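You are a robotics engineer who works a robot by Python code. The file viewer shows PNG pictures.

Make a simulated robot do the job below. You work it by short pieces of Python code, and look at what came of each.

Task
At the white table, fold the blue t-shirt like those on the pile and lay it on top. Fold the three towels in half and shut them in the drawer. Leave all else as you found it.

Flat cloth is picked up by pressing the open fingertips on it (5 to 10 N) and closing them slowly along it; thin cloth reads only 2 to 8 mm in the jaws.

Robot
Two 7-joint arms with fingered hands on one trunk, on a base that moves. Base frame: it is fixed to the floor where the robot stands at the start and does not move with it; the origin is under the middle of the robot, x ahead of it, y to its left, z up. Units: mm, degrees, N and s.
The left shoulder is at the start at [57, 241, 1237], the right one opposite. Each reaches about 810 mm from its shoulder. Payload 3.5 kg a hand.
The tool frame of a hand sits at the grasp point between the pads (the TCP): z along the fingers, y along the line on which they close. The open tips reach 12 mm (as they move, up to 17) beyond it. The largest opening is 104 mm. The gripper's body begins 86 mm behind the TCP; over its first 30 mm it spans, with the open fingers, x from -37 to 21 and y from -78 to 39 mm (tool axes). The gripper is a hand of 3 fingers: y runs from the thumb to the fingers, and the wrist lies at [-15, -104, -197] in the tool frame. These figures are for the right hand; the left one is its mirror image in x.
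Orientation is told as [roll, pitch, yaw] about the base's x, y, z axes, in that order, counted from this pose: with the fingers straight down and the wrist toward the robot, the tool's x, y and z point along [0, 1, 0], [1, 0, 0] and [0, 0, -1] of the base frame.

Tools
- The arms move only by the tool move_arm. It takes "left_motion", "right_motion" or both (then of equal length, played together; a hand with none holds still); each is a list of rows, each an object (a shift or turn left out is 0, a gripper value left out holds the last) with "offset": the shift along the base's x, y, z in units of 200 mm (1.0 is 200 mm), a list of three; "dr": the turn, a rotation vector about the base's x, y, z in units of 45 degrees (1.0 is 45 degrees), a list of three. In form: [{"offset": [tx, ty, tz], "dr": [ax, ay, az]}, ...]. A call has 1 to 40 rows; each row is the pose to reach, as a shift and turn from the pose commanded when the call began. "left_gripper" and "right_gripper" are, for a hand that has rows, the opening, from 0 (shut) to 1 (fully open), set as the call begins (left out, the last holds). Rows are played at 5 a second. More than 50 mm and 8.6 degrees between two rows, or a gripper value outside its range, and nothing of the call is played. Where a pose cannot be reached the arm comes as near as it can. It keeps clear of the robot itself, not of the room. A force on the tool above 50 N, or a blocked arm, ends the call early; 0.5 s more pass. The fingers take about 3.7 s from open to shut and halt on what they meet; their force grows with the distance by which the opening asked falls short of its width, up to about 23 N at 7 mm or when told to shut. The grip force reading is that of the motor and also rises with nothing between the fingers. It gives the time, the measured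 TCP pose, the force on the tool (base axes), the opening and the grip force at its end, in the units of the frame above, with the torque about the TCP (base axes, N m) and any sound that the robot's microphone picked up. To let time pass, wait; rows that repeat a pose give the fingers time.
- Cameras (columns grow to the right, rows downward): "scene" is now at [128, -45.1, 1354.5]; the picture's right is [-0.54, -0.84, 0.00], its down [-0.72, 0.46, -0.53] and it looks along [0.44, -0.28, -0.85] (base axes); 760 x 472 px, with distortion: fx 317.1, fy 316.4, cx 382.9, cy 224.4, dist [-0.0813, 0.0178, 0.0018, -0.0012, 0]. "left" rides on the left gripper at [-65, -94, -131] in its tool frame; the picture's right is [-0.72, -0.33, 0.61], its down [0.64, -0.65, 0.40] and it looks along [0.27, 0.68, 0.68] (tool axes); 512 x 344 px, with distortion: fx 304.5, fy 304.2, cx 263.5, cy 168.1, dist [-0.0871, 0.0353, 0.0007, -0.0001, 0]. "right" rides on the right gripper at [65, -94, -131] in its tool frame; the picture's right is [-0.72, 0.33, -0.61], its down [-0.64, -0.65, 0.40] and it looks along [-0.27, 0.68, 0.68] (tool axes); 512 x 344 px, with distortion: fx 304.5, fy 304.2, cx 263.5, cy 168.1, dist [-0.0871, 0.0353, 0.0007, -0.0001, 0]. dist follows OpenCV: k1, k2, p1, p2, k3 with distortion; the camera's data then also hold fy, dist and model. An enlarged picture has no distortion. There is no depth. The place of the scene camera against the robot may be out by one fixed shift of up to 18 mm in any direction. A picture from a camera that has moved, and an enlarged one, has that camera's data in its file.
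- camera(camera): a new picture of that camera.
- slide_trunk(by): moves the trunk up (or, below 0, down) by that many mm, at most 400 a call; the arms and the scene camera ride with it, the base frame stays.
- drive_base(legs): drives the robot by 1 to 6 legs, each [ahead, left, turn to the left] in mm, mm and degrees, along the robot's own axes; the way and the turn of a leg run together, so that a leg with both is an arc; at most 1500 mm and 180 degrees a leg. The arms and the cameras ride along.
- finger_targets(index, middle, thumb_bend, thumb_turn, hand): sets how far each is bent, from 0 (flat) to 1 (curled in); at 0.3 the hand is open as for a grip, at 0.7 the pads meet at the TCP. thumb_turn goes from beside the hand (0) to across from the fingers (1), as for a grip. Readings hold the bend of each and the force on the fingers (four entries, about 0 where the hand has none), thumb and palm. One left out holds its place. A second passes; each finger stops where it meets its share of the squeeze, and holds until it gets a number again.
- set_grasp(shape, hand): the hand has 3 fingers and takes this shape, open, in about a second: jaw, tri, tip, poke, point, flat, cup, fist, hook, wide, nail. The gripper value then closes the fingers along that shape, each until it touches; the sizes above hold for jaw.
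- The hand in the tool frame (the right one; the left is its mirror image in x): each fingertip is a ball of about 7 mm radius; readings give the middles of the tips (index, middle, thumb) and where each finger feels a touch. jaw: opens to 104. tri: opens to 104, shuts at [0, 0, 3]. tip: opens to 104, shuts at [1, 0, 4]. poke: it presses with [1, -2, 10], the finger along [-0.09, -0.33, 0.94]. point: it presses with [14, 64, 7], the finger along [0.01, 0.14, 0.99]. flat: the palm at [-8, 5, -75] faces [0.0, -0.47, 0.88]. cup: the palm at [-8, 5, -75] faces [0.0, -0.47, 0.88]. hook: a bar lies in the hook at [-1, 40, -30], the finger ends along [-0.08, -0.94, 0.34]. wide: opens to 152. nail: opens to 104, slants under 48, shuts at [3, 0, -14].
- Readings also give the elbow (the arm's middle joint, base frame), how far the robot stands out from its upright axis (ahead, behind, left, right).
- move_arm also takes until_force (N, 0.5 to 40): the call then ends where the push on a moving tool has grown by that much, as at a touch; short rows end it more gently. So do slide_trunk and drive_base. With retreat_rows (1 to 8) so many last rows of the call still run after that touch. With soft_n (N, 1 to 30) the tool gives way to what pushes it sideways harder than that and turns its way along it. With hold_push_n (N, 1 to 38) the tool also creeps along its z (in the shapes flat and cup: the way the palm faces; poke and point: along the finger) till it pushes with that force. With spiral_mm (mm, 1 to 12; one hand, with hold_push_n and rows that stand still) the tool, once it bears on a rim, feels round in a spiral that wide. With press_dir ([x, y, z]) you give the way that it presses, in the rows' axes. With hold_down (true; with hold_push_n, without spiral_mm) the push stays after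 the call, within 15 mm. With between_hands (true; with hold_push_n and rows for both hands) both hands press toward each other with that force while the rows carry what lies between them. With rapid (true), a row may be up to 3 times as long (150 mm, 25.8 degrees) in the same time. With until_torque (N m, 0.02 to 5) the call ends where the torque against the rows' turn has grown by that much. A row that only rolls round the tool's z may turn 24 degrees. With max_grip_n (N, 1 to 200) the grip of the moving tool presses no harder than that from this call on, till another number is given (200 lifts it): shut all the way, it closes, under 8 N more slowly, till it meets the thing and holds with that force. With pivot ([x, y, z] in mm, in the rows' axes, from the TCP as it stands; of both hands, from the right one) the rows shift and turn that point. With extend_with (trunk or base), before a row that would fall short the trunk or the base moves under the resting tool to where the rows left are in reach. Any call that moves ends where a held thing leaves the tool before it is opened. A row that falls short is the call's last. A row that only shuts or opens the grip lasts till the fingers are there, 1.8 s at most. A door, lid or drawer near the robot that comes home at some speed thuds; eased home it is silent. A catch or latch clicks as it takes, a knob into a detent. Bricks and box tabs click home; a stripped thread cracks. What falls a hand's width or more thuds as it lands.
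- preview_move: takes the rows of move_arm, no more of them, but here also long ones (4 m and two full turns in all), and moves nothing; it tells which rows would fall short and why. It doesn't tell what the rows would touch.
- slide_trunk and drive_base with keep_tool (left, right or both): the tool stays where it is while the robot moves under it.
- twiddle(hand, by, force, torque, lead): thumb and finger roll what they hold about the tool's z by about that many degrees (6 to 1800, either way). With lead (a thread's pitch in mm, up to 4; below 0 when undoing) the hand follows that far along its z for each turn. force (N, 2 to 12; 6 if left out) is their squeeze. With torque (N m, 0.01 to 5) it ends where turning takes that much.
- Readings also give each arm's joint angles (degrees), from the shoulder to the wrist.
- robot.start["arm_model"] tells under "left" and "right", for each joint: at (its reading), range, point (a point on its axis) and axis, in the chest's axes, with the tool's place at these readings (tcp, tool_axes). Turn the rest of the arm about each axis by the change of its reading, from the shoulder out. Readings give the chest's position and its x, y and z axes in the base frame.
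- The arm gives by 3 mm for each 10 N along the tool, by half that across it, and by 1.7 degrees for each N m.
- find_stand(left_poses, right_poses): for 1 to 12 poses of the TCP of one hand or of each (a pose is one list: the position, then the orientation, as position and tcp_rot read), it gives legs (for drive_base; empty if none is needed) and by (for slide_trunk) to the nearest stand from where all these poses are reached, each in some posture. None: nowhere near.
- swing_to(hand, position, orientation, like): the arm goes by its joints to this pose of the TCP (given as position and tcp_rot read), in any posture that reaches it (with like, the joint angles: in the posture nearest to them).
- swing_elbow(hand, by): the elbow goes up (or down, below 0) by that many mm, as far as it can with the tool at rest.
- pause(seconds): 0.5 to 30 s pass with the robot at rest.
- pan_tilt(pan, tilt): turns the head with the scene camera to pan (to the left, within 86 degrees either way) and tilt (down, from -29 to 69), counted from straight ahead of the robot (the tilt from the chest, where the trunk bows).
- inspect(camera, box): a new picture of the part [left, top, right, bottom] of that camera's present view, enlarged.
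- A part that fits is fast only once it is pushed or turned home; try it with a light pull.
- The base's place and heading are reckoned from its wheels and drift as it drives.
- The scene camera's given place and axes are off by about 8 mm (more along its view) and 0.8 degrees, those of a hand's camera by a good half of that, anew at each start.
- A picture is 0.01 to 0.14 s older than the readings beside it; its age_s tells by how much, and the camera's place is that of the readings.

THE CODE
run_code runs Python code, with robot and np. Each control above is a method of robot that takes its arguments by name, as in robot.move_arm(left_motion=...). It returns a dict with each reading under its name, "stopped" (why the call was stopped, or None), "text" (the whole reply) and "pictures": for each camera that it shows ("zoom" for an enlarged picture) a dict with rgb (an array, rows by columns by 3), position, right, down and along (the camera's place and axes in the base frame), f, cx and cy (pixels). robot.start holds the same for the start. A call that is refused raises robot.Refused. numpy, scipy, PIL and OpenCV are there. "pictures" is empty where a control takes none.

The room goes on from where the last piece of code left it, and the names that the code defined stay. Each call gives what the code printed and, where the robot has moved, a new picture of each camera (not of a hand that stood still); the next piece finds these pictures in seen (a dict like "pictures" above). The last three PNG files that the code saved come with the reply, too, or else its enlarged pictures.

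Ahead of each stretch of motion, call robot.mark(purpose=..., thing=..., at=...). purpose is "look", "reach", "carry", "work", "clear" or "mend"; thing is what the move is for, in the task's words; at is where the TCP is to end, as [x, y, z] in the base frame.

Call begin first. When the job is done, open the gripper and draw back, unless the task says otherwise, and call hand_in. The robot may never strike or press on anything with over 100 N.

Request:
begin()

```text
The code runs in /workdir/runs/start0.
clock: 0.0
left_position: [560.9, 84.5, 980.8]
left_tcp_rot: [0.0, 0.0, 0.0]
left_contact_force: [0.0, 0.0, 0.0]
left_torque: [0.0, 0.0, 0.0]
left_gripper_width: 103.7
left_grasp_force: 0.0
left_shape: jaw
left_bend: [0.3, 0.3, 0.3, 0.97]
left_finger forces: [0.1, 0.1, 0.1, 0.0, 0.0, 0.0]
left_fingertips: [[-6.1, 57.9, 3.2], [11.5, 59.1, 3.1], [0.2, -59.9, 2.1]]
left_joint angles: [51.7, 10.4, -39.9, 96.9, 13.7, -97.0, 40.8]
left_elbow: [287.0, 277.0, 1043.0]
right_position: [421.2, -395.9, 844.6]
right_tcp_rot: [-0.1, 0.0, 0.0]
right_contact_force: [0.0, 0.0, 0.0]
right_torque: [0.0, 0.0, 0.0]
right_gripper_width: 103.7
right_grasp_force: 0.1
right_shape: jaw
right_bend: [0.3, 0.3, 0.3, 0.97]
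right_finger forces: [0.0, 0.0, 0.0, 0.0, 0.0, 0.0]
right_fingertips: [[5.7, 58.7, 2.3], [-10.7, 59.3, 4.8], [-0.1, -59.4, 2.3]]
right_joint angles: [-4.5, 36.0, 10.2, 113.5, 34.4, -67.6, 6.3]
right_elbow: [41.0, -422.0, 995.0]
trunk travel left (down, up): [-333.0, 421.0]
robot x, y, heading: [-2.4, 0.9, 0.2]
stands out: [640.0, 240.0, 340.0, 490.0]
chest position: [36.9, -0.0, 1238.7]
chest axes: [[0.9947, 0.0, -0.1026], [0.0, 1.0, 0.0], [0.1026, 0.0, 0.9947]]
head pan, tilt: [-32.7, 58.3]
at 0 s; pictures: scene, right, left
```

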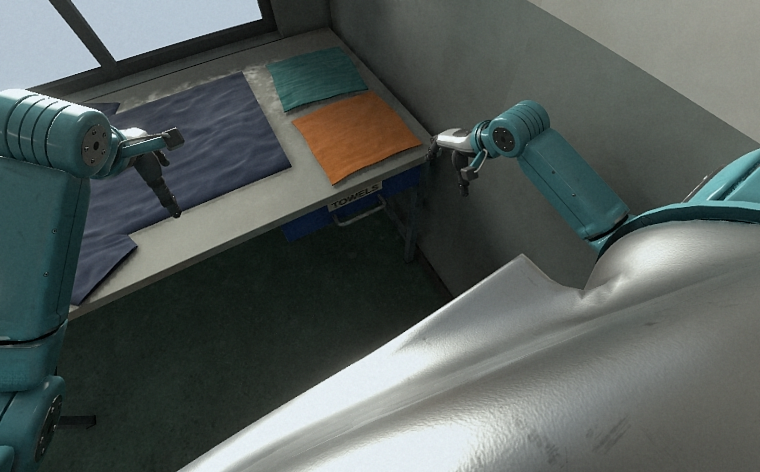

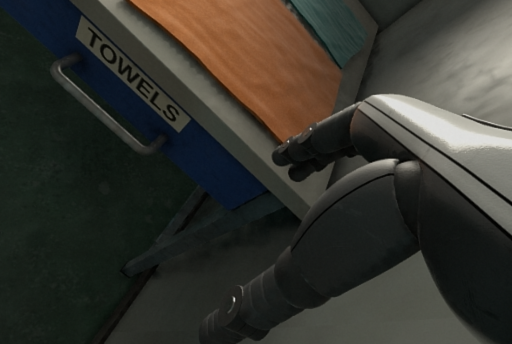

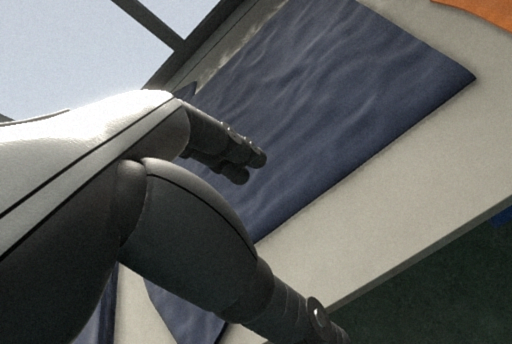

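```python
import json, numpy as np, cv2
from PIL import Image
print({k:(v if k not in('pictures',) else list(v)) for k,v in robot.start.items() if k!='text'})
for k,p in robot.start['pictures'].items(): print(k,{a:b for a,b in p.items() if a!='rgb'})
P0=robot.start['pictures']
robot.mark(purpose="look",thing="white table",at=[560.9,84.5,980.8])
r=robot.pan_tilt(pan=10,tilt=45)
print(r['text'])
```

```text
{'stopped': None, 'clock': 0.0, 'left_position': [560.9, 84.5, 980.8], 'left_tcp_rot': [0.0, 0.0, 0.0], 'left_contact_force': [0.0, 0.0, 0.0], 'left_torque': [0.0, 0.0, 0.0], 'left_gripper_width': 103.7, 'left_grasp_force': 0.0, 'left_shape': 'jaw', 'left_bend': [0.3, 0.3, 0.3, 0.97], 'left_finger forces': [0.1, 0.1, 0.1, 0.0, 0.0, 0.0], 'left_fingertips': [[-6.1, 57.9, 3.2], [11.5, 59.1, 3.1], [0.2, -59.9, 2.1]], 'left_joint angles': [51.7, 10.4, -39.9, 96.9, 13.7, -97.0, 40.8], 'left_elbow': [287.0, 277.0, 1043.0], 'right_position': [421.2, -395.9, 844.6], 'right_tcp_rot': [-0.1, 0.0, 0.0], 'right_contact_force': [0.0, 0.0, 0.0], 'right_torque': [0.0, 0.0, 0.0], 'right_gripper_width': 103.7, 'right_grasp_force': 0.1, 'right_shape': 'jaw', 'right_bend': [0.3, 0.3, 0.3, 0.97], 'right_finger forces': [0.0, 0.0, 0.0, 0.0, 0.0, 0.0], 'right_fingertips': [[5.7, 58.7, 2.3], [-10.7, 59.3, 4.8], [-0.1, -59.4, 2.3]], 'right_joint angles': [-4.5, 36.0, 10.2, 113.5, 34.4, -67.6, 6.3], 'right_elbow': [41.0, -422.0, 995.0], 'trunk travel left (down, up)': [-333.0, 421.0], 'robot x, y, heading': [-2.4, 0.9, 0.2], 'stands out': [640.0, 240.0, 340.0, 490.0], 'chest position': [36.9, -0.0, 1238.7], 'chest axes': [[0.9947, 0.0, -0.1026], [0.0, 1.0, 0.0], [0.1026, 0.0, 0.9947]], 'head pan, tilt': [-32.7, 58.3], 'pictures': ['scene', 'right', 'left'], 'arm_model': {'left': {'at': [51.72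, 10.43, -39.93, 96.93, 13.72, -96.96, 40.77], 'range': [[-66.0, 170.0], [-23.0, 147.0], [-147.0, 147.0], [2.0, 144.0], [-164.0, 164.0], [-115.0, 115.0], [-172.0, 172.0]], 'point': [[20.0, 173.5, 0.0], [20.0, 240.5, 0.0], [89.9, 256.9, -55.1], [269.1, 277.0, -168.5], [334.9, 222.2, -130.6], [423.6, 99.4, -17.1], [461.0, 99.5, -57.5]], 'axis': [[0.0, -1.0, 0.0], [0.6195, 0.0, 0.785], [-0.772, -0.1811, 0.6093], [-0.2887, -0.7541, -0.5899], [-0.4689, 0.6485, -0.5996], [-0.4784, -0.7571, -0.4448], [-0.6802, -0.0009, 0.7331]], 'slides': [False, False, False, False, False, False, False], 'tcp': [547.7, 84.5, -202.7], 'tool_axes': [[-0.0004, 1.0, 0.0008], [0.9948, 0.0003, 0.102], [0.102, 0.0008, -0.9948]]}, 'right': {'at': [-4.47, 36.01, 10.25, 113.45, 34.38, -67.65, 6.32], 'range': [[-66.0, 170.0], [-23.0, 147.0], [-147.0, 147.0], [2.0, 144.0], [-164.0, 164.0], [-115.0, 115.0], [-172.0, 172.0]], 'point': [[20.0, -173.5, 0.0], [20.0, -240.5, 0.0], [14.3, -293.7, -73.0], [29.4, -422.0, -242.4], [122.1, -430.0, -232.5], [298.7, -410.7, -167.0], [336.1, -410.8, -207.3]], 'axis': [[0.0, -1.0, 0.0], [-0.997, 0.0, 0.078], [-0.0631, -0.588, -0.8064], [-0.1323, -0.796, 0.5907], [0.9326, 0.102, 0.3463], [0.0805, -0.9939, 0.0759], [0.6801, -0.0009, -0.7331]], 'slides': [False, False, False, False, False, False, False], 'tcp': [422.7, -395.9, -352.6], 'tool_axes': [[0.0002, 1.0, -0.0011], [0.9948, -0.0001, 0.102], [0.102, -0.0011, -0.9948]]}}}
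scene {'position': array([ 128. ,  -45.1, 1354.5]), 'right': array([-0.5395, -0.842 ,  0.    ]), 'down': array([-0.7163,  0.459 , -0.5256]), 'along': array([ 0.4426, -0.2836, -0.8507]), 'f': 317.1, 'cx': 382.9, 'cy': 224.4, 'fy': 316.4, 'dist': array([-0.0813,  0.0178,  0.0018, -0.0012,  0.    ]), 'model': 'radial', 'age_s': 0.116}
right {'position': array([ 326.6, -330.7,  976.5]), 'right': array([ 0.3257, -0.719 ,  0.614 ]), 'down': array([-0.6531, -0.6406, -0.4038]), 'along': array([ 0.6836, -0.2695, -0.6782]), 'f': 304.5, 'cx': 263.5, 'cy': 168.1, 'fy': 304.2, 'dist': array([-0.0871,  0.0353,  0.0007, -0.0001,  0.    ]), 'model': 'radial', 'age_s': 0.139}
left {'position': array([ 467.2,   19.7, 1110.8]), 'right': array([-0.3262, -0.7183, -0.6145]), 'down': array([-0.6525,  0.6415, -0.4034]), 'along': array([ 0.684 ,  0.2693, -0.6779]), 'f': 304.5, 'cx': 263.5, 'cy': 168.1, 'fy': 304.2, 'dist': array([-0.0871,  0.0353,  0.0007, -0.0001,  0.    ]), 'model': 'radial', 'age_s': 0.113}
clock: 1.5
left_position: [560.9, 84.5, 980.8]
left_tcp_rot: [0.0, 0.0, 0.0]
left_contact_force: [0.1, 0.0, -0.1]
left_torque: [0.0, 0.0, 0.0]
left_gripper_width: 103.7
left_grasp_force: 0.0
left_shape: jaw
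left_bend: [0.3, 0.3, 0.3, 0.97]
left_finger forces: [0.0, 0.0, 0.0, 0.0, 0.0, 0.1]
left_fingertips: [[-6.1, 57.9, 3.2], [11.5, 59.1, 3.1], [0.2, -59.9, 2.1]]
left_joint angles: [51.7, 10.4, -39.9, 96.9, 13.7, -97.0, 40.8]
left_elbow: [287.0, 277.0, 1043.0]
right_position: [421.2, -395.9, 844.6]
right_tcp_rot: [-0.1, 0.0, 0.0]
right_contact_force: [0.0, -0.2, 0.1]
right_torque: [0.04, 0.0, 0.02]
right_gripper_width: 103.7
right_grasp_force: 0.0
right_shape: jaw
right_bend: [0.3, 0.3, 0.3, 0.97]
right_finger forces: [0.0, 0.0, 0.1, 0.0, 0.0, 0.1]
right_fingertips: [[5.7, 58.7, 2.3], [-10.7, 59.3, 4.8], [-0.1, -59.4, 2.3]]
right_joint angles: [-4.5, 36.0, 10.2, 113.5, 34.4, -67.6, 6.3]
right_elbow: [41.0, -422.0, 995.0]
trunk travel left (down, up): [-333.0, 421.0]
robot x, y, heading: [-2.4, 0.9, 0.2]
stands out: [640.0, 240.0, 340.0, 490.0]
chest position: [36.9, -0.0, 1238.7]
chest axes: [[0.9947, 0.0, -0.1026], [0.0, 1.0, 0.0], [0.1026, 0.0, 0.9947]]
head pan, tilt: [10.1, 44.9]
at 2 s; pictures: scene
```

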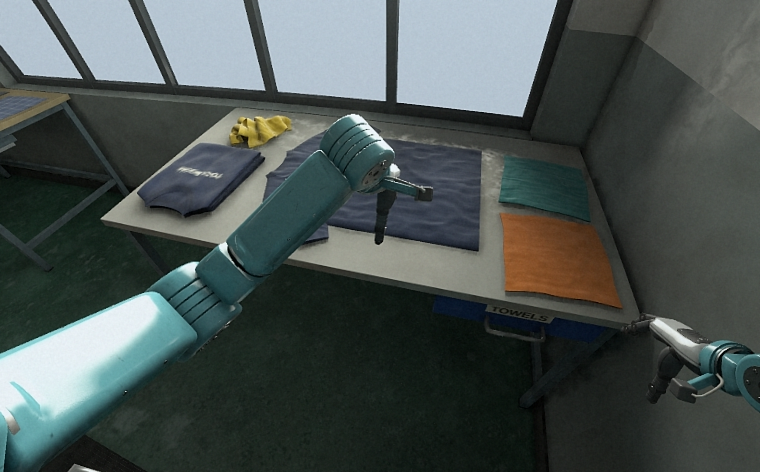

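```python
S1=seen['scene']
print({a:b for a,b in S1.items() if a!='rgb'})
z1=robot.inspect(camera='scene',box=[110,95,320,235])
z2=robot.inspect(camera='scene',box=[440,135,660,355])
z3=robot.inspect(camera='scene',box=[250,110,510,280])
print(z1['text']); print({a:b for a,b in z1['pictures']['zoom'].items() if a!='rgb'}, z1['pictures']['zoom']['rgb'].shape)
```

```text
{'position': array([ 157.6,   17.7, 1376.1]), 'right': array([ 0.1745, -0.9847,  0.    ]), 'down': array([-0.6956, -0.1233, -0.7078]), 'along': array([ 0.697 ,  0.1235, -0.7064]), 'f': 317.1, 'cx': 382.9, 'cy': 224.4, 'fy': 316.4, 'dist': array([-0.0813,  0.0178,  0.0018, -0.0012,  0.    ]), 'model': 'radial', 'age_s': 0.114}
3.15 times; it has an f, cx and cy of its own
{'position': array([ 157.6,   17.7, 1376.1]), 'right': array([ 0.1745, -0.9847,  0.    ]), 'down': array([-0.6956, -0.1233, -0.7078]), 'along': array([ 0.697 ,  0.1235, -0.7064]), 'f': 999.6, 'cx': 938.4, 'cy': 438.8, 'age_s': 0.114} (473, 760, 3)
at 2 s; pictures: 004_zoom.png, 005_zoom.png, 006_zoom.png
```

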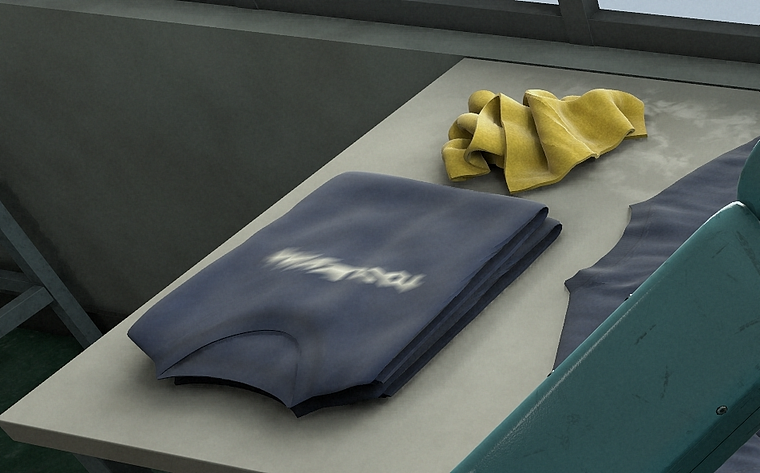

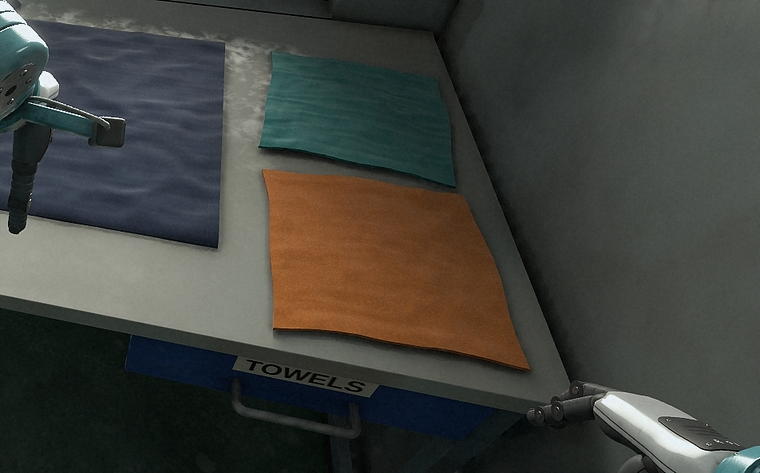

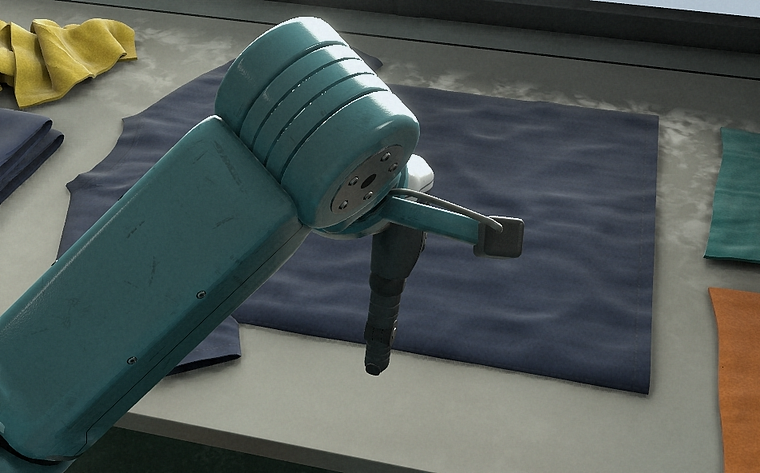

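```python
def ray(p,uv):
    uv=np.array(uv,float).reshape(-1,2)
    fx=p['f']; fy=p.get('fy',fx)
    if 'dist' in p and p['dist'] is not None:
        K=np.array([[fx,0,p['cx']],[0,fy,p['cy']],[0,0,1]])
        n=cv2.undistortPointsIter(uv.reshape(-1,1,2),K,np.array(p['dist'],float),None,None,(3,50,1e-9)).reshape(-1,2)
    else:
        n=(uv-[p['cx'],p['cy']])/[fx,fy]
    d=n[:,:1]*p['right']+n[:,1:]*p['down']+p['along']
    return d/np.linalg.norm(d,axis=1,keepdims=True)
def onz(p,uv,z):
    d=ray(p,uv); t=(z-p['position'][2])/d[:,2]
    return np.round(p['position']+d*t[:,None],1)
def proj(p,X):
    X=np.array(X,float).reshape(-1,3)-p['position']
    zc=X@p['along']; x=X@p['right']/zc; y=X@p['down']/zc
    if 'dist' in p and p['dist'] is not None:
        k1,k2,p1,p2,k3=p['dist']; r2=x*x+y*y
        s=1+k1*r2+k2*r2*r2+k3*r2**3
        x,y=x*s+2*p1*x*y+p2*(r2+2*x*x), y*s+p1*(r2+2*y*y)+2*p2*x*y
    uv=np.stack([x*p['f']+p['cx'],y*p.get('fy',p['f'])+p['cy']],1)
    uv[zc<=0]=-1e4
    return uv
def tri(obs):
    A=np.zeros((3,3));b=np.zeros(3);L=[]
    for p,uv in obs:
        d=ray(p,uv)[0];M=np.eye(3)-np.outer(d,d);A+=M;b+=M@p['position'];L.append((M,p['position']))
    X=np.linalg.solve(A,b)
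    return np.round(X,1),[round(float(np.linalg.norm(M@(X-o))),1) for M,o in L]
def save(name,img,scale=1,gamma=1.0):
    im=np.array(img)
    if gamma!=1: im=(255*(im/255.)**gamma).astype(np.uint8)
    if scale!=1: im=cv2.resize(im,None,fx=scale,fy=scale,interpolation=cv2.INTER_CUBIC)
    Image.fromarray(im).save(name)
save('a.png',P0['right']['rgb'],2,0.6)
save('b.png',P0['left']['rgb'],2,0.7)
save('c.png',P0['scene']['rgb'][:300,:520],2,0.7)
Z1=z1['pictures']['zoom'];Z2=z2['pictures']['zoom'];Z3=z3['pictures']['zoom']
print(tri([(Z2,(218,247)),(P0['left'],(476,77)),(P0['scene'],(291,166))]))
print(tri([(Z2,(529,369)),(P0['scene'],(423,143))]))
print(tri([(Z2,(455,186)),(P0['right'],(341,68))]))
```

```text
(array([ 685.8, -131.8,  783. ]), [7.3, 4.4, 6.7])
(array([ 689.2, -556. ,  633.8]), [3.5, 3.5])
(array([ 890.8, -467.3,  755. ]), [2.0, 2.0])
at 2 s; pictures: a.png, b.png, c.png
```

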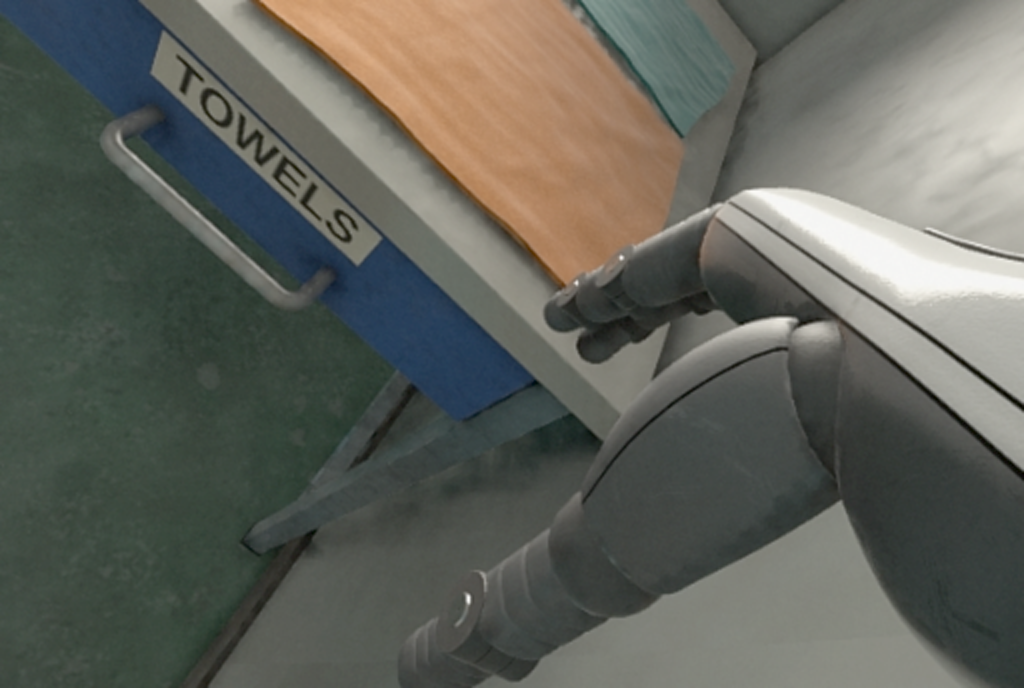

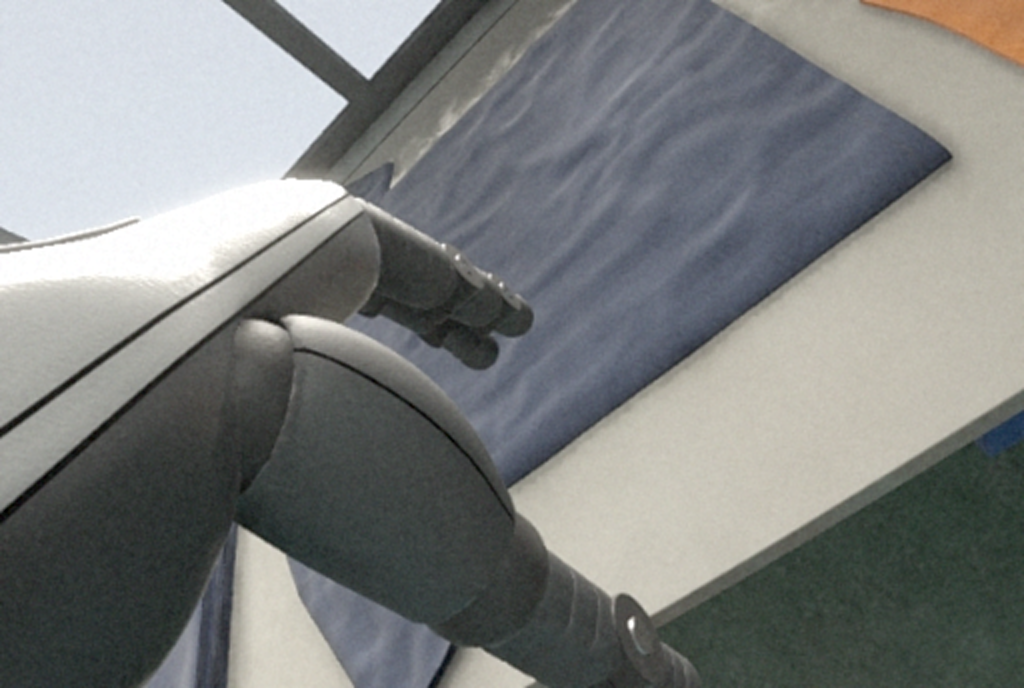

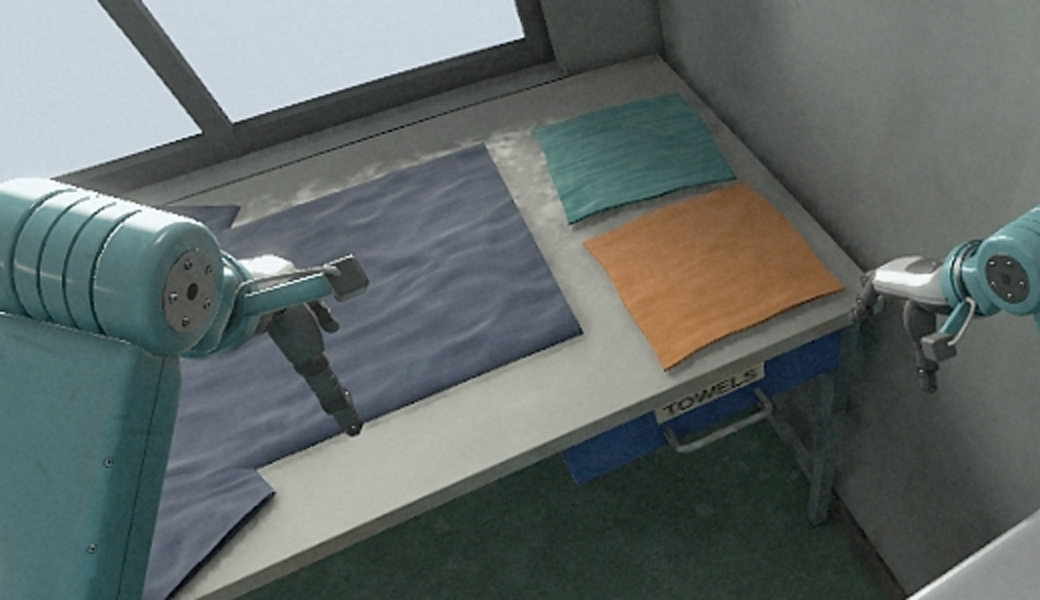

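```python
R0=P0['right'];L0=P0['left'];C0=P0['scene']
print('hem near',tri([(Z2,(218,247)),(L0,(476,78))]),tri([(C0,(291.3,166.5)),(L0,(476,78))]))
print('teal NR',tri([(Z2,(455,186)),(R0,(341,68))]),tri([(C0,(368,89.5)),(R0,(341,68))]))
print('orange FL',tri([(Z2,(262,169)),(L0,(430,1))]),tri([(C0,(292,121.5)),(L0,(430,1))]))
print('label BL',tri([(Z2,(233,368)),(R0,(75,36))]),tri([(C0,(329,211.5)),(R0,(75,36))]))
print('label BR',tri([(Z2,(371,397)),(R0,(178.5,132.5))]),tri([(C0,(381,189.5)),(R0,(178.5,132.5))]))
print('drawer BR',tri([(Z2,(464,440)),(R0,(230,210))]))
print('table far R',tri([(Z2,(432,31)),(R0,(378,25))]),tri([(C0,(329,27)),(R0,(378,25))]))
def ortho(p,z,x0=450,x1=1350,y0=-650,y1=1050,s=1.6):
    # up = +x, left = +y ; s mm/px
    xs=np.arange(x1,x0,-s);ys=np.arange(y1,y0,-s)
    Y,X=np.meshgrid(ys,xs)
    uv=proj(p,np.stack([X.ravel(),Y.ravel(),np.full(X.size,z)],1)).astype(np.float32)
    return cv2.remap(np.array(p['rgb']),uv[:,0].reshape(X.shape),uv[:,1].reshape(X.shape),cv2.INTER_CUBIC)
def grid(im,x0=450,x1=1350,y0=-650,y1=1050,s=1.6,step=100,gamma=0.75):
    im=(255*(im/255.)**gamma).astype(np.uint8).copy(); ov=im.copy()
    for x in range(int(np.ceil(x0/step)*step),int(x1)+1,step):
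        v=int((x1-x)/s);cv2.line(ov,(0,v),(im.shape[1],v),(255,255,0),1)
    for y in range(int(np.ceil(y0/step)*step),int(y1)+1,step):
        u=int((y1-y)/s);cv2.line(ov,(u,0),(u,im.shape[0]),(255,255,0),1)
    im=cv2.addWeighted(im,0.75,ov,0.25,0)
    for x in range(int(np.ceil(x0/step)*step),int(x1)+1,step):
        v=int((x1-x)/s);cv2.putText(im,str(x),(2,v-2),0,0.38,(255,40,40),1)
    for y in range(int(np.ceil(y0/step)*step),int(y1)+1,step):
        u=int((y1-y)/s);cv2.putText(im,str(y),(u+2,12),0,0.38,(255,40,40),1)
    return im
def top(p,z,name,**k):
    g={a:k.pop(a) for a in('step','gamma') if a in k}
    Image.fromarray(grid(ortho(p,z,**k),**k,**g)).save(name)
top(S1,760,'a.png');top(C0,760,'b.png')
```

```text
hem near (array([ 663.5, -117.8,  811.5]), [2.6, 2.6]) (array([ 692. , -137.9,  769.7]), [4.0, 4.0])
teal NR (array([ 890.8, -467.3,  755. ]), [2.0, 2.0]) (array([ 861.4, -461.7,  768. ]), [0.2, 0.2])
orange FL (array([ 817. , -183.2,  799.5]), [6.2, 6.2]) (array([ 865.7, -212.6,  752.2]), [4.3, 4.3])
label BL (array([ 594.4, -164. ,  670.4]), [2.9, 2.9]) (array([ 579.8, -172.6,  686.3]), [2.1, 2.1])
label BR (array([ 590.5, -327.9,  662. ]), [1.6, 1.6]) (array([ 578.3, -327.6,  674.4]), [0.1, 0.1])
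drawer BR (array([ 591.2, -463. ,  596.7]), [0.4, 0.4])
table far R (array([1305.8, -537.2,  763.9]), [0.2, 0.2]) (array([1256. , -529.7,  777. ]), [3.9, 3.9])
at 2 s; pictures: a.png, b.png
```

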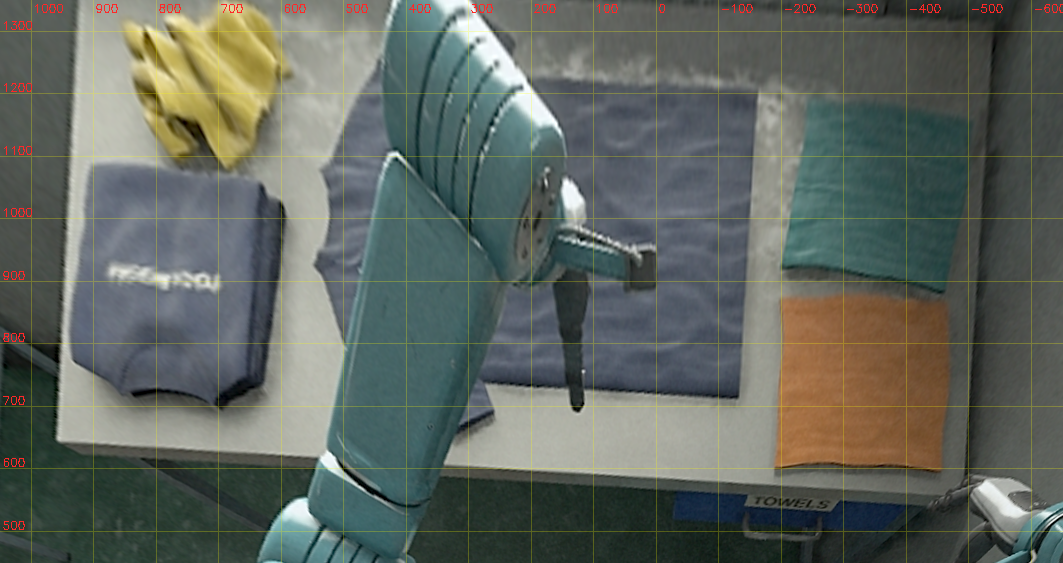

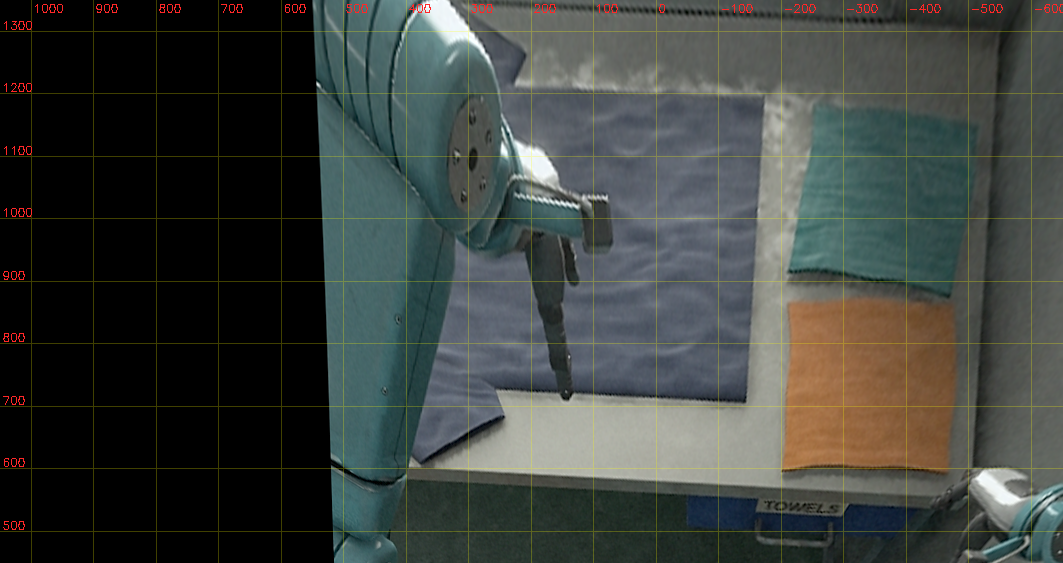

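```python
for pose in ([800,240,755,0,0,0],[1000,240,755,0,0,0],[1200,240,755,0,0,0],[1300,240,755,0,0,0],[1300,240,755,0,-20,0],[1300,240,755,0,-35,0],[1300,240,755,0,0,-90],[1300,240,755,0,0,90]):
    try:
        r=robot.find_stand(left_poses=[pose]); print(pose,r['text'])
    except robot.Refused as e: print(pose,e)
a=robot.inspect(camera='scene',box=[135,140,262,220])
b=robot.inspect(camera='scene',box=[205,95,332,175])
c=robot.inspect(camera='scene',box=[0,80,300,300])
```

```text
[800, 240, 755, 0, 0, 0] legs: [[75.0, 0.0, 0.0]]
by: -300.0
[1000, 240, 755, 0, 0, 0] legs: [[300.0, 0.0, 0.0]]
by: -300.0
[1200, 240, 755, 0, 0, 0] legs: [[450.0, 75.0, 0.0], [0.0, 0.0, -30.0]]
by: -100.0
[1300, 240, 755, 0, 0, 0] legs: [[450.0, 225.0, 0.0], [0.0, 0.0, -60.0]]
by: -100.0
[1300, 240, 755, 0, -20, 0] legs: [[450.0, 225.0, 0.0], [0.0, 0.0, -60.0]]
by: -100.0
[1300, 240, 755, 0, -35, 0] legs: [[375.0, 225.0, 0.0], [0.0, 0.0, -60.0]]
by: -200.0
[1300, 240, 755, 0, 0, -90] legs: None
by: None
[1300, 240, 755, 0, 0, 90] legs: None
by: None
at 2 s; pictures: scene, 015_zoom.png, 016_zoom.png, 017_zoom.png
```

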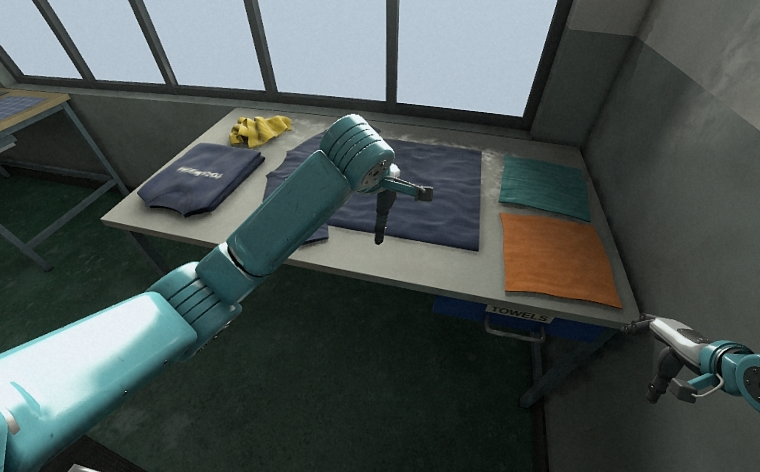

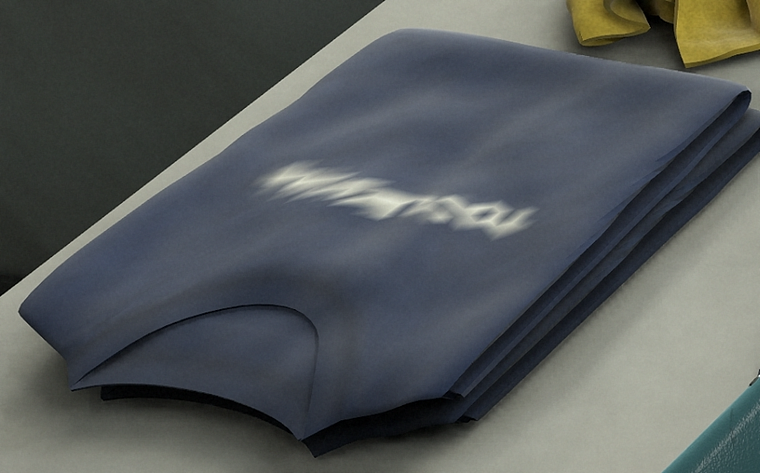

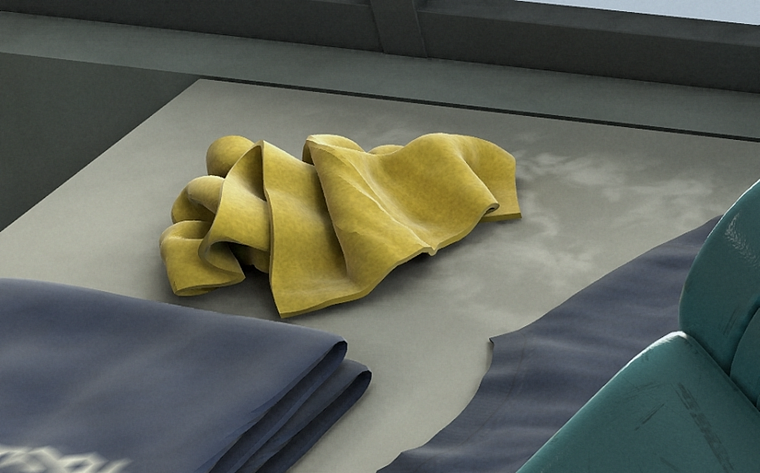

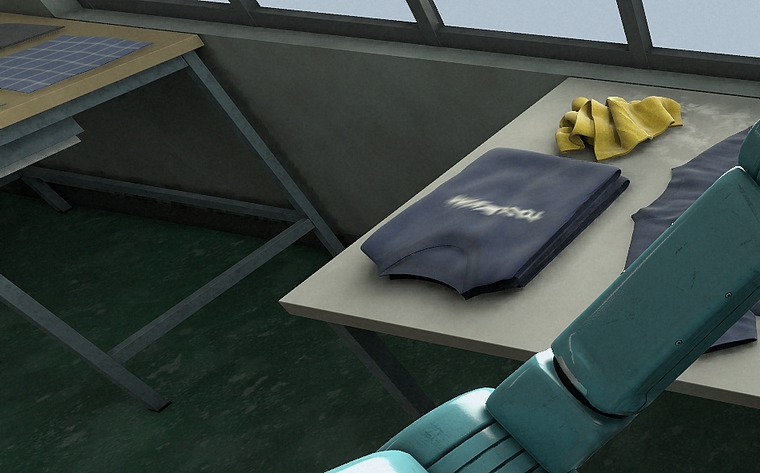

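```python
def fs(L=None,R=None):
    try:
        k={}
        if L: k['left_poses']=L
        if R: k['right_poses']=R
        r=robot.find_stand(**k); return r['legs'],r['by']
    except robot.Refused as e: return str(e)
for x in (900,1000,1050,1100,1150,1200,1250,1300,1350):
    print(x,[fs([[x,420,755,0,p,0]],[[x,-60,755,0,p,0]]) for p in (0,-20,-40)])
for x in (1350,1400,1450):
    print(x,[fs([[x,300,755,0,p,0]]) for p in (0,-20,-40)])
print(robot.preview_move(left_motion=[{"offset":[1.5,0.8,-1.1]}])['text'])
print(robot.preview_move(left_motion=[{"offset":[0.8,0.8,-1.1]}])['text'])
```

```text
900 [([[225.0, 75.0, 0.0]], -200.0), ([[150.0, 0.0, 0.0]], -300.0), ([[75.0, 75.0, 0.0]], -300.0)]
1000 [([[300.0, 0.0, 0.0]], -300.0), ([[225.0, 75.0, 0.0]], -300.0), ([[225.0, 0.0, 0.0]], -300.0)]
1050 [([[375.0, 75.0, 0.0]], -200.0), ([[300.0, 0.0, 0.0]], -300.0), ([[225.0, 150.0, 0.0]], -300.0)]
1100 [([[450.0, 150.0, 0.0]], -100.0), ([[300.0, 150.0, 0.0]], -300.0), ([[300.0, 75.0, 0.0]], -300.0)]
1150 [([[450.0, 150.0, 0.0]], -100.0), ([[375.0, 150.0, 0.0]], -200.0), ([[300.0, 150.0, 0.0]], -300.0)]
1200 [(None, None), ([[375.0, 150.0, 0.0]], -200.0), ([[300.0, 150.0, 0.0]], -300.0)]
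1250 [(None, None), (None, None), (None, None)]
1300 [(None, None), (None, None), (None, None)]
1350 [(None, None), (None, None), (None, None)]
1350 [(None, None), ([[450.0, 225.0, 0.0], [0.0, 0.0, -60.0]], -100.0), ([[450.0, 375.0, 0.0], [0.0, 0.0, -90.0]], -200.0)]
1400 [(None, None), (None, None), ([[450.0, 375.0, 0.0], [0.0, 0.0, -90.0]], -200.0)]
1450 [(None, None), (None, None), (None, None)]
left hand would fall short: row 1 (row 1: the arm is stretched; short by 196.0 mm and 0.0 degrees; no clear posture reaches the last pose from here; it does with the base 100.0 mm ahead and 0.0 to the left and the trunk moved by -300.0; with extend_with the robot looks for a place from which the rows are in reach)
left fingertips at the last pose, as now bent (base frame): [[919.0, 239.0, 758.0], [920.0, 256.0, 757.0], [802.0, 244.0, 759.0]]
left hand would fall short: row 1 (row 1: the arm is stretched; short by 56.0 mm and 0.0 degrees; the last pose is in reach with the trunk moved by -150.0 mm; with extend_with the robot looks for a place from which the rows are in reach)
left fingertips at the last pose, as now bent (base frame): [[779.0, 239.0, 758.0], [780.0, 256.0, 757.0], [662.0, 244.0, 759.0]]
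at 2 s; pictures: scene
```

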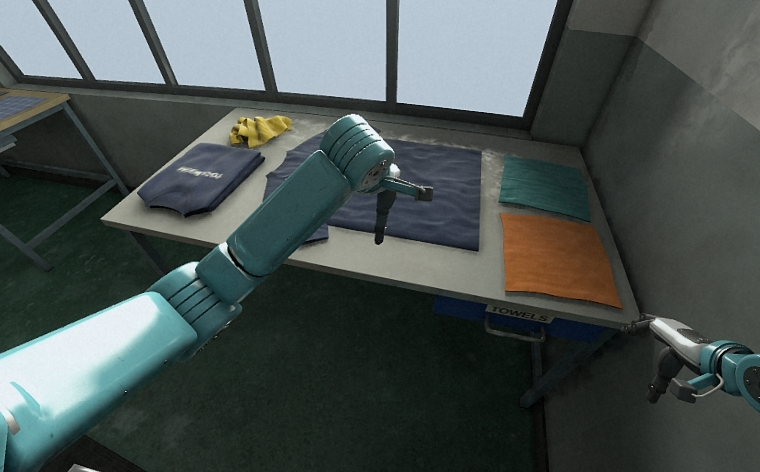

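```python
print(fs([[625,365,760,0,0,0],[445,365,790,0,0,0],[650,365,950,0,0,0],[860,365,775,0,0,0]],[[735,-110,760,0,0,0],[555,-110,780,0,0,0],[650,-110,860,0,0,0],[750,-110,775,0,0,0]]))
print(fs([[1130,340,760,0,0,0],[920,340,950,0,0,0],[700,350,780,0,0,0]],[[1000,-130,760,0,0,0],[900,-130,860,0,0,0],[800,-120,780,0,0,0]]))
from scipy.spatial.transform import Rotation as Rot
from scipy.optimize import least_squares
AM=robot.start['arm_model']
RREF=np.array([[0,1,0],[1,0,0],[0,0,-1.]]).T
def Rm(rpy): return Rot.from_euler('xyz',rpy,degrees=True).as_matrix()
def fk(h,q,full=False):
    m=AM[h];R=np.eye(3);t=np.zeros(3);pts=[]
    for i in range(7):
        p=np.array(m['point'][i]);a=np.array(m['axis'][i]);a=a/np.linalg.norm(a)
        pts.append(R@p+t)
        Ri=Rot.from_rotvec(a*np.radians(q[i]-m['at'][i])).as_matrix()
        t=t+R@(p-Ri@p);R=R@Ri
    P=R@np.array(m['tcp'])+t;A=R@np.array(m['tool_axes']).T
    return (P,A,np.array(pts)) if full else (P,A)
q=robot.start['left_joint angles'];P,A,pts=fk('left',q,True)
print(np.linalg.norm(pts[3]-pts[1]),np.linalg.norm(pts[5]-pts[3]),A.T@(pts[5]-P),A.T@(pts[6]-P))
```

```text
([[300.0, 0.0, 0.0]], 0.0)
([[450.0, 75.0, 0.0], [0.0, 0.0, -15.0]], 0.0)
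302.9444029361976 279.88206624107943 [  15.09808747 -104.5190311  -197.2811441 ] [  15.15084  -71.43426 -153.27636]
at 2 s; pictures: scene
```

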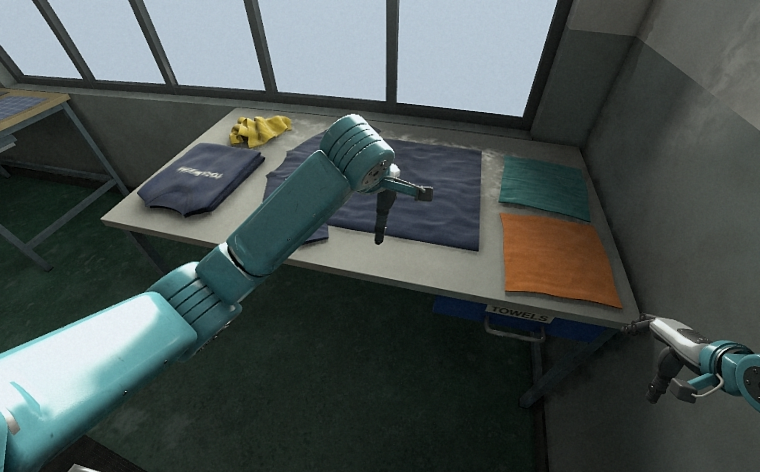

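```python
ST={'r':robot.start}
LOG=[]
def brief(r,hands=('left','right')):
    ST['r']=r
    s=f"t={r['clock']} stopped={r['stopped']} base={r['robot x, y, heading']} chest={r['chest position']} trunk={r['trunk travel left (down, up)']}"
    for h in hands:
        s+=f"\n  {h}: p={r[h+'_position']} rot={r[h+'_tcp_rot']} F={r[h+'_contact_force']} w={r[h+'_gripper_width']} g={r[h+'_grasp_force']} tips={r[h+'_fingertips']} ff={r[h+'_finger forces']} q={r[h+'_joint angles']}"
    extra=[l for l in r['text'].split('\n') if not any(l.startswith(k) for k in('clock','left_','right_','trunk travel','robot x','stands out','chest ','head pan'))]
    print(s+('\n  '+' | '.join(extra) if extra else ''))
    LOG.append(r); return r
robot.mark(purpose="reach",thing="blue t-shirt",at=[840,205,981])
r=brief(robot.drive_base(legs=[[282,120,0]]))
r=brief(robot.pan_tilt(pan=0,tilt=55))
```

```text
t=3.9 stopped=None base=[287.8, 119.9, -0.3] chest=[321.6, 121.3, 1238.7] trunk=[-333.0, 421.0]
  left: p=[845.7, 204.1, 980.5] rot=[0.0, 0.1, -0.2] F=[-0.5, 0.2, -0.1] w=103.7 g=0.0 tips=[[-6.1, 57.9, 3.2], [11.5, 59.1, 3.1], [0.2, -59.9, 2.1]] ff=[0.1, 0.0, 0.1, 0.0, 0.0, 0.1] q=[51.7, 10.4, -39.9, 96.9, 13.7, -97.0, 40.8]
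  right: p=[704.6, -275.8, 844.5] rot=[-0.1, 0.1, -0.2] F=[0.5, -0.3, 0.0] w=103.7 g=0.1 tips=[[5.7, 58.7, 2.3], [-10.7, 59.3, 4.8], [-0.1, -59.4, 2.3]] ff=[0.1, 0.1, 0.1, 0.0, 0.0, 0.1] q=[-4.5, 36.0, 10.3, 113.4, 34.4, -67.6, 6.3]
t=5.0 stopped=None base=[288.2, 120.1, -0.3] chest=[321.5, 121.3, 1238.7] trunk=[-333.0, 421.0]
  left: p=[845.7, 204.3, 980.8] rot=[0.0, 0.0, -0.1] F=[-0.5, 0.1, -0.7] w=103.7 g=0.0 tips=[[-6.1, 57.9, 3.2], [11.5, 59.1, 3.1], [0.2, -59.9, 2.1]] ff=[0.0, 0.0, 0.0, 0.1, 0.0, 0.0] q=[51.7, 10.4, -39.9, 96.9, 13.7, -97.0, 40.8]
  right: p=[704.7, -275.7, 844.6] rot=[-0.1, 0.0, -0.2] F=[0.0, -0.2, 0.1] w=103.7 g=0.0 tips=[[5.7, 58.7, 2.3], [-10.7, 59.3, 4.8], [-0.1, -59.4, 2.3]] ff=[0.0, 0.0, 0.0, 0.1, 0.0, 0.0] q=[-4.5, 36.0, 10.2, 113.5, 34.4, -67.6, 6.3]
at 5 s; pictures: scene, right, left
```

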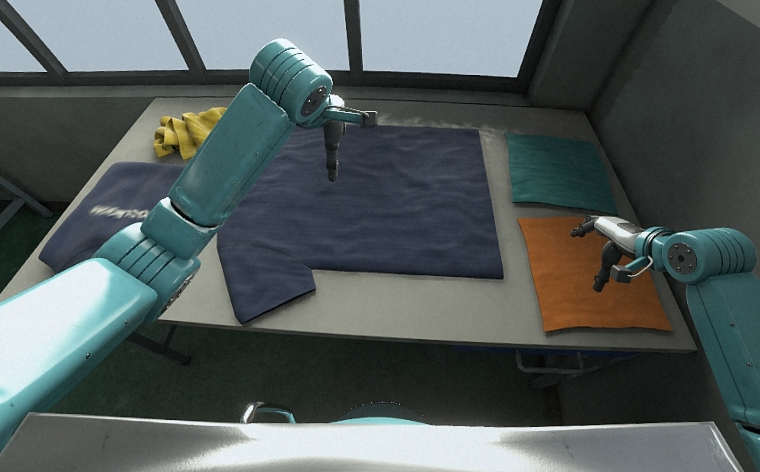

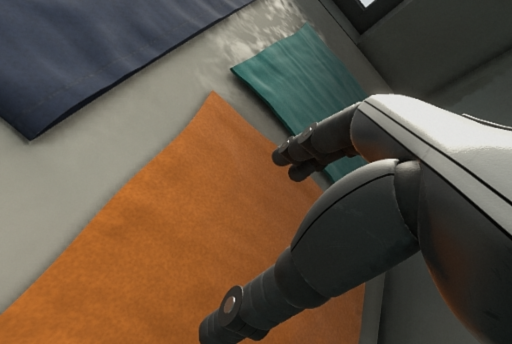

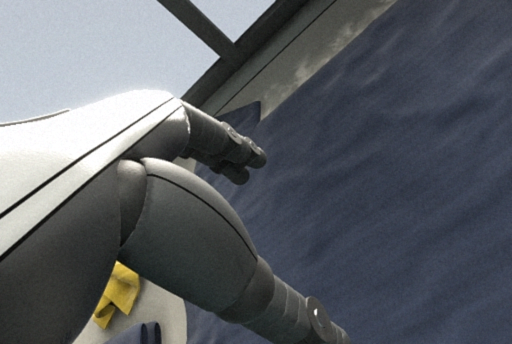

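```python
S2=seen['scene'];R2=seen['right'];L2=seen['left'];r2=ST['r']
def zoom(box,cam='scene'):
    return robot.inspect(camera=cam,box=list(box))['pictures']['zoom']
def tipsW(r,h):
    R=Rm(r[h+'_tcp_rot'])@RREF
    return np.array(r[h+'_position'])+np.array(r[h+'_fingertips'])@R.T
def mark_img(p,X,name,scale=1,gamma=0.7,rad=7):
    im=(255*(np.array(p['rgb'])/255.)**gamma).astype(np.uint8).copy()
    if scale!=1: im=cv2.resize(im,None,fx=scale,fy=scale,interpolation=cv2.INTER_CUBIC)
    X=np.array(X,float).reshape(-1,3)
    for x,uv in zip(X,proj(p,X)):
        rr=rad*p['f']/((x-p['position'])@p['along'])*scale
        c=(uv+0.5)*scale-0.5
        if abs(c).max()<5000: cv2.circle(im,(int(round(c[0]*16)),int(round(c[1]*16))),int(abs(rr)*16),(255,0,0),1,cv2.LINE_AA,4)
    Image.fromarray(im).save(name)
Za=zoom([270,120,397,199]);Zb=zoom([545,215,672,300]);Zc=zoom([200,230,360,335])
mark_img(Za,tipsW(r2,'left'),'a.png');mark_img(Zb,tipsW(r2,'right'),'b.png');mark_img(Zc,[],'c.png') if False else save('c.png',Zc['rgb'],1,0.7)
print(proj(Za,tipsW(r2,'left')),proj(Zb,tipsW(r2,'right')))
```

```text
[[427.66365682  93.38479286]
 [372.4699859   90.64311283]
 [372.41641219 365.4210623 ]] [[191.73744591 121.34118783]
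 [231.46100603 123.64238429]
 [338.16839727 420.04461831]]
at 5 s; pictures: a.png, b.png, c.png
```

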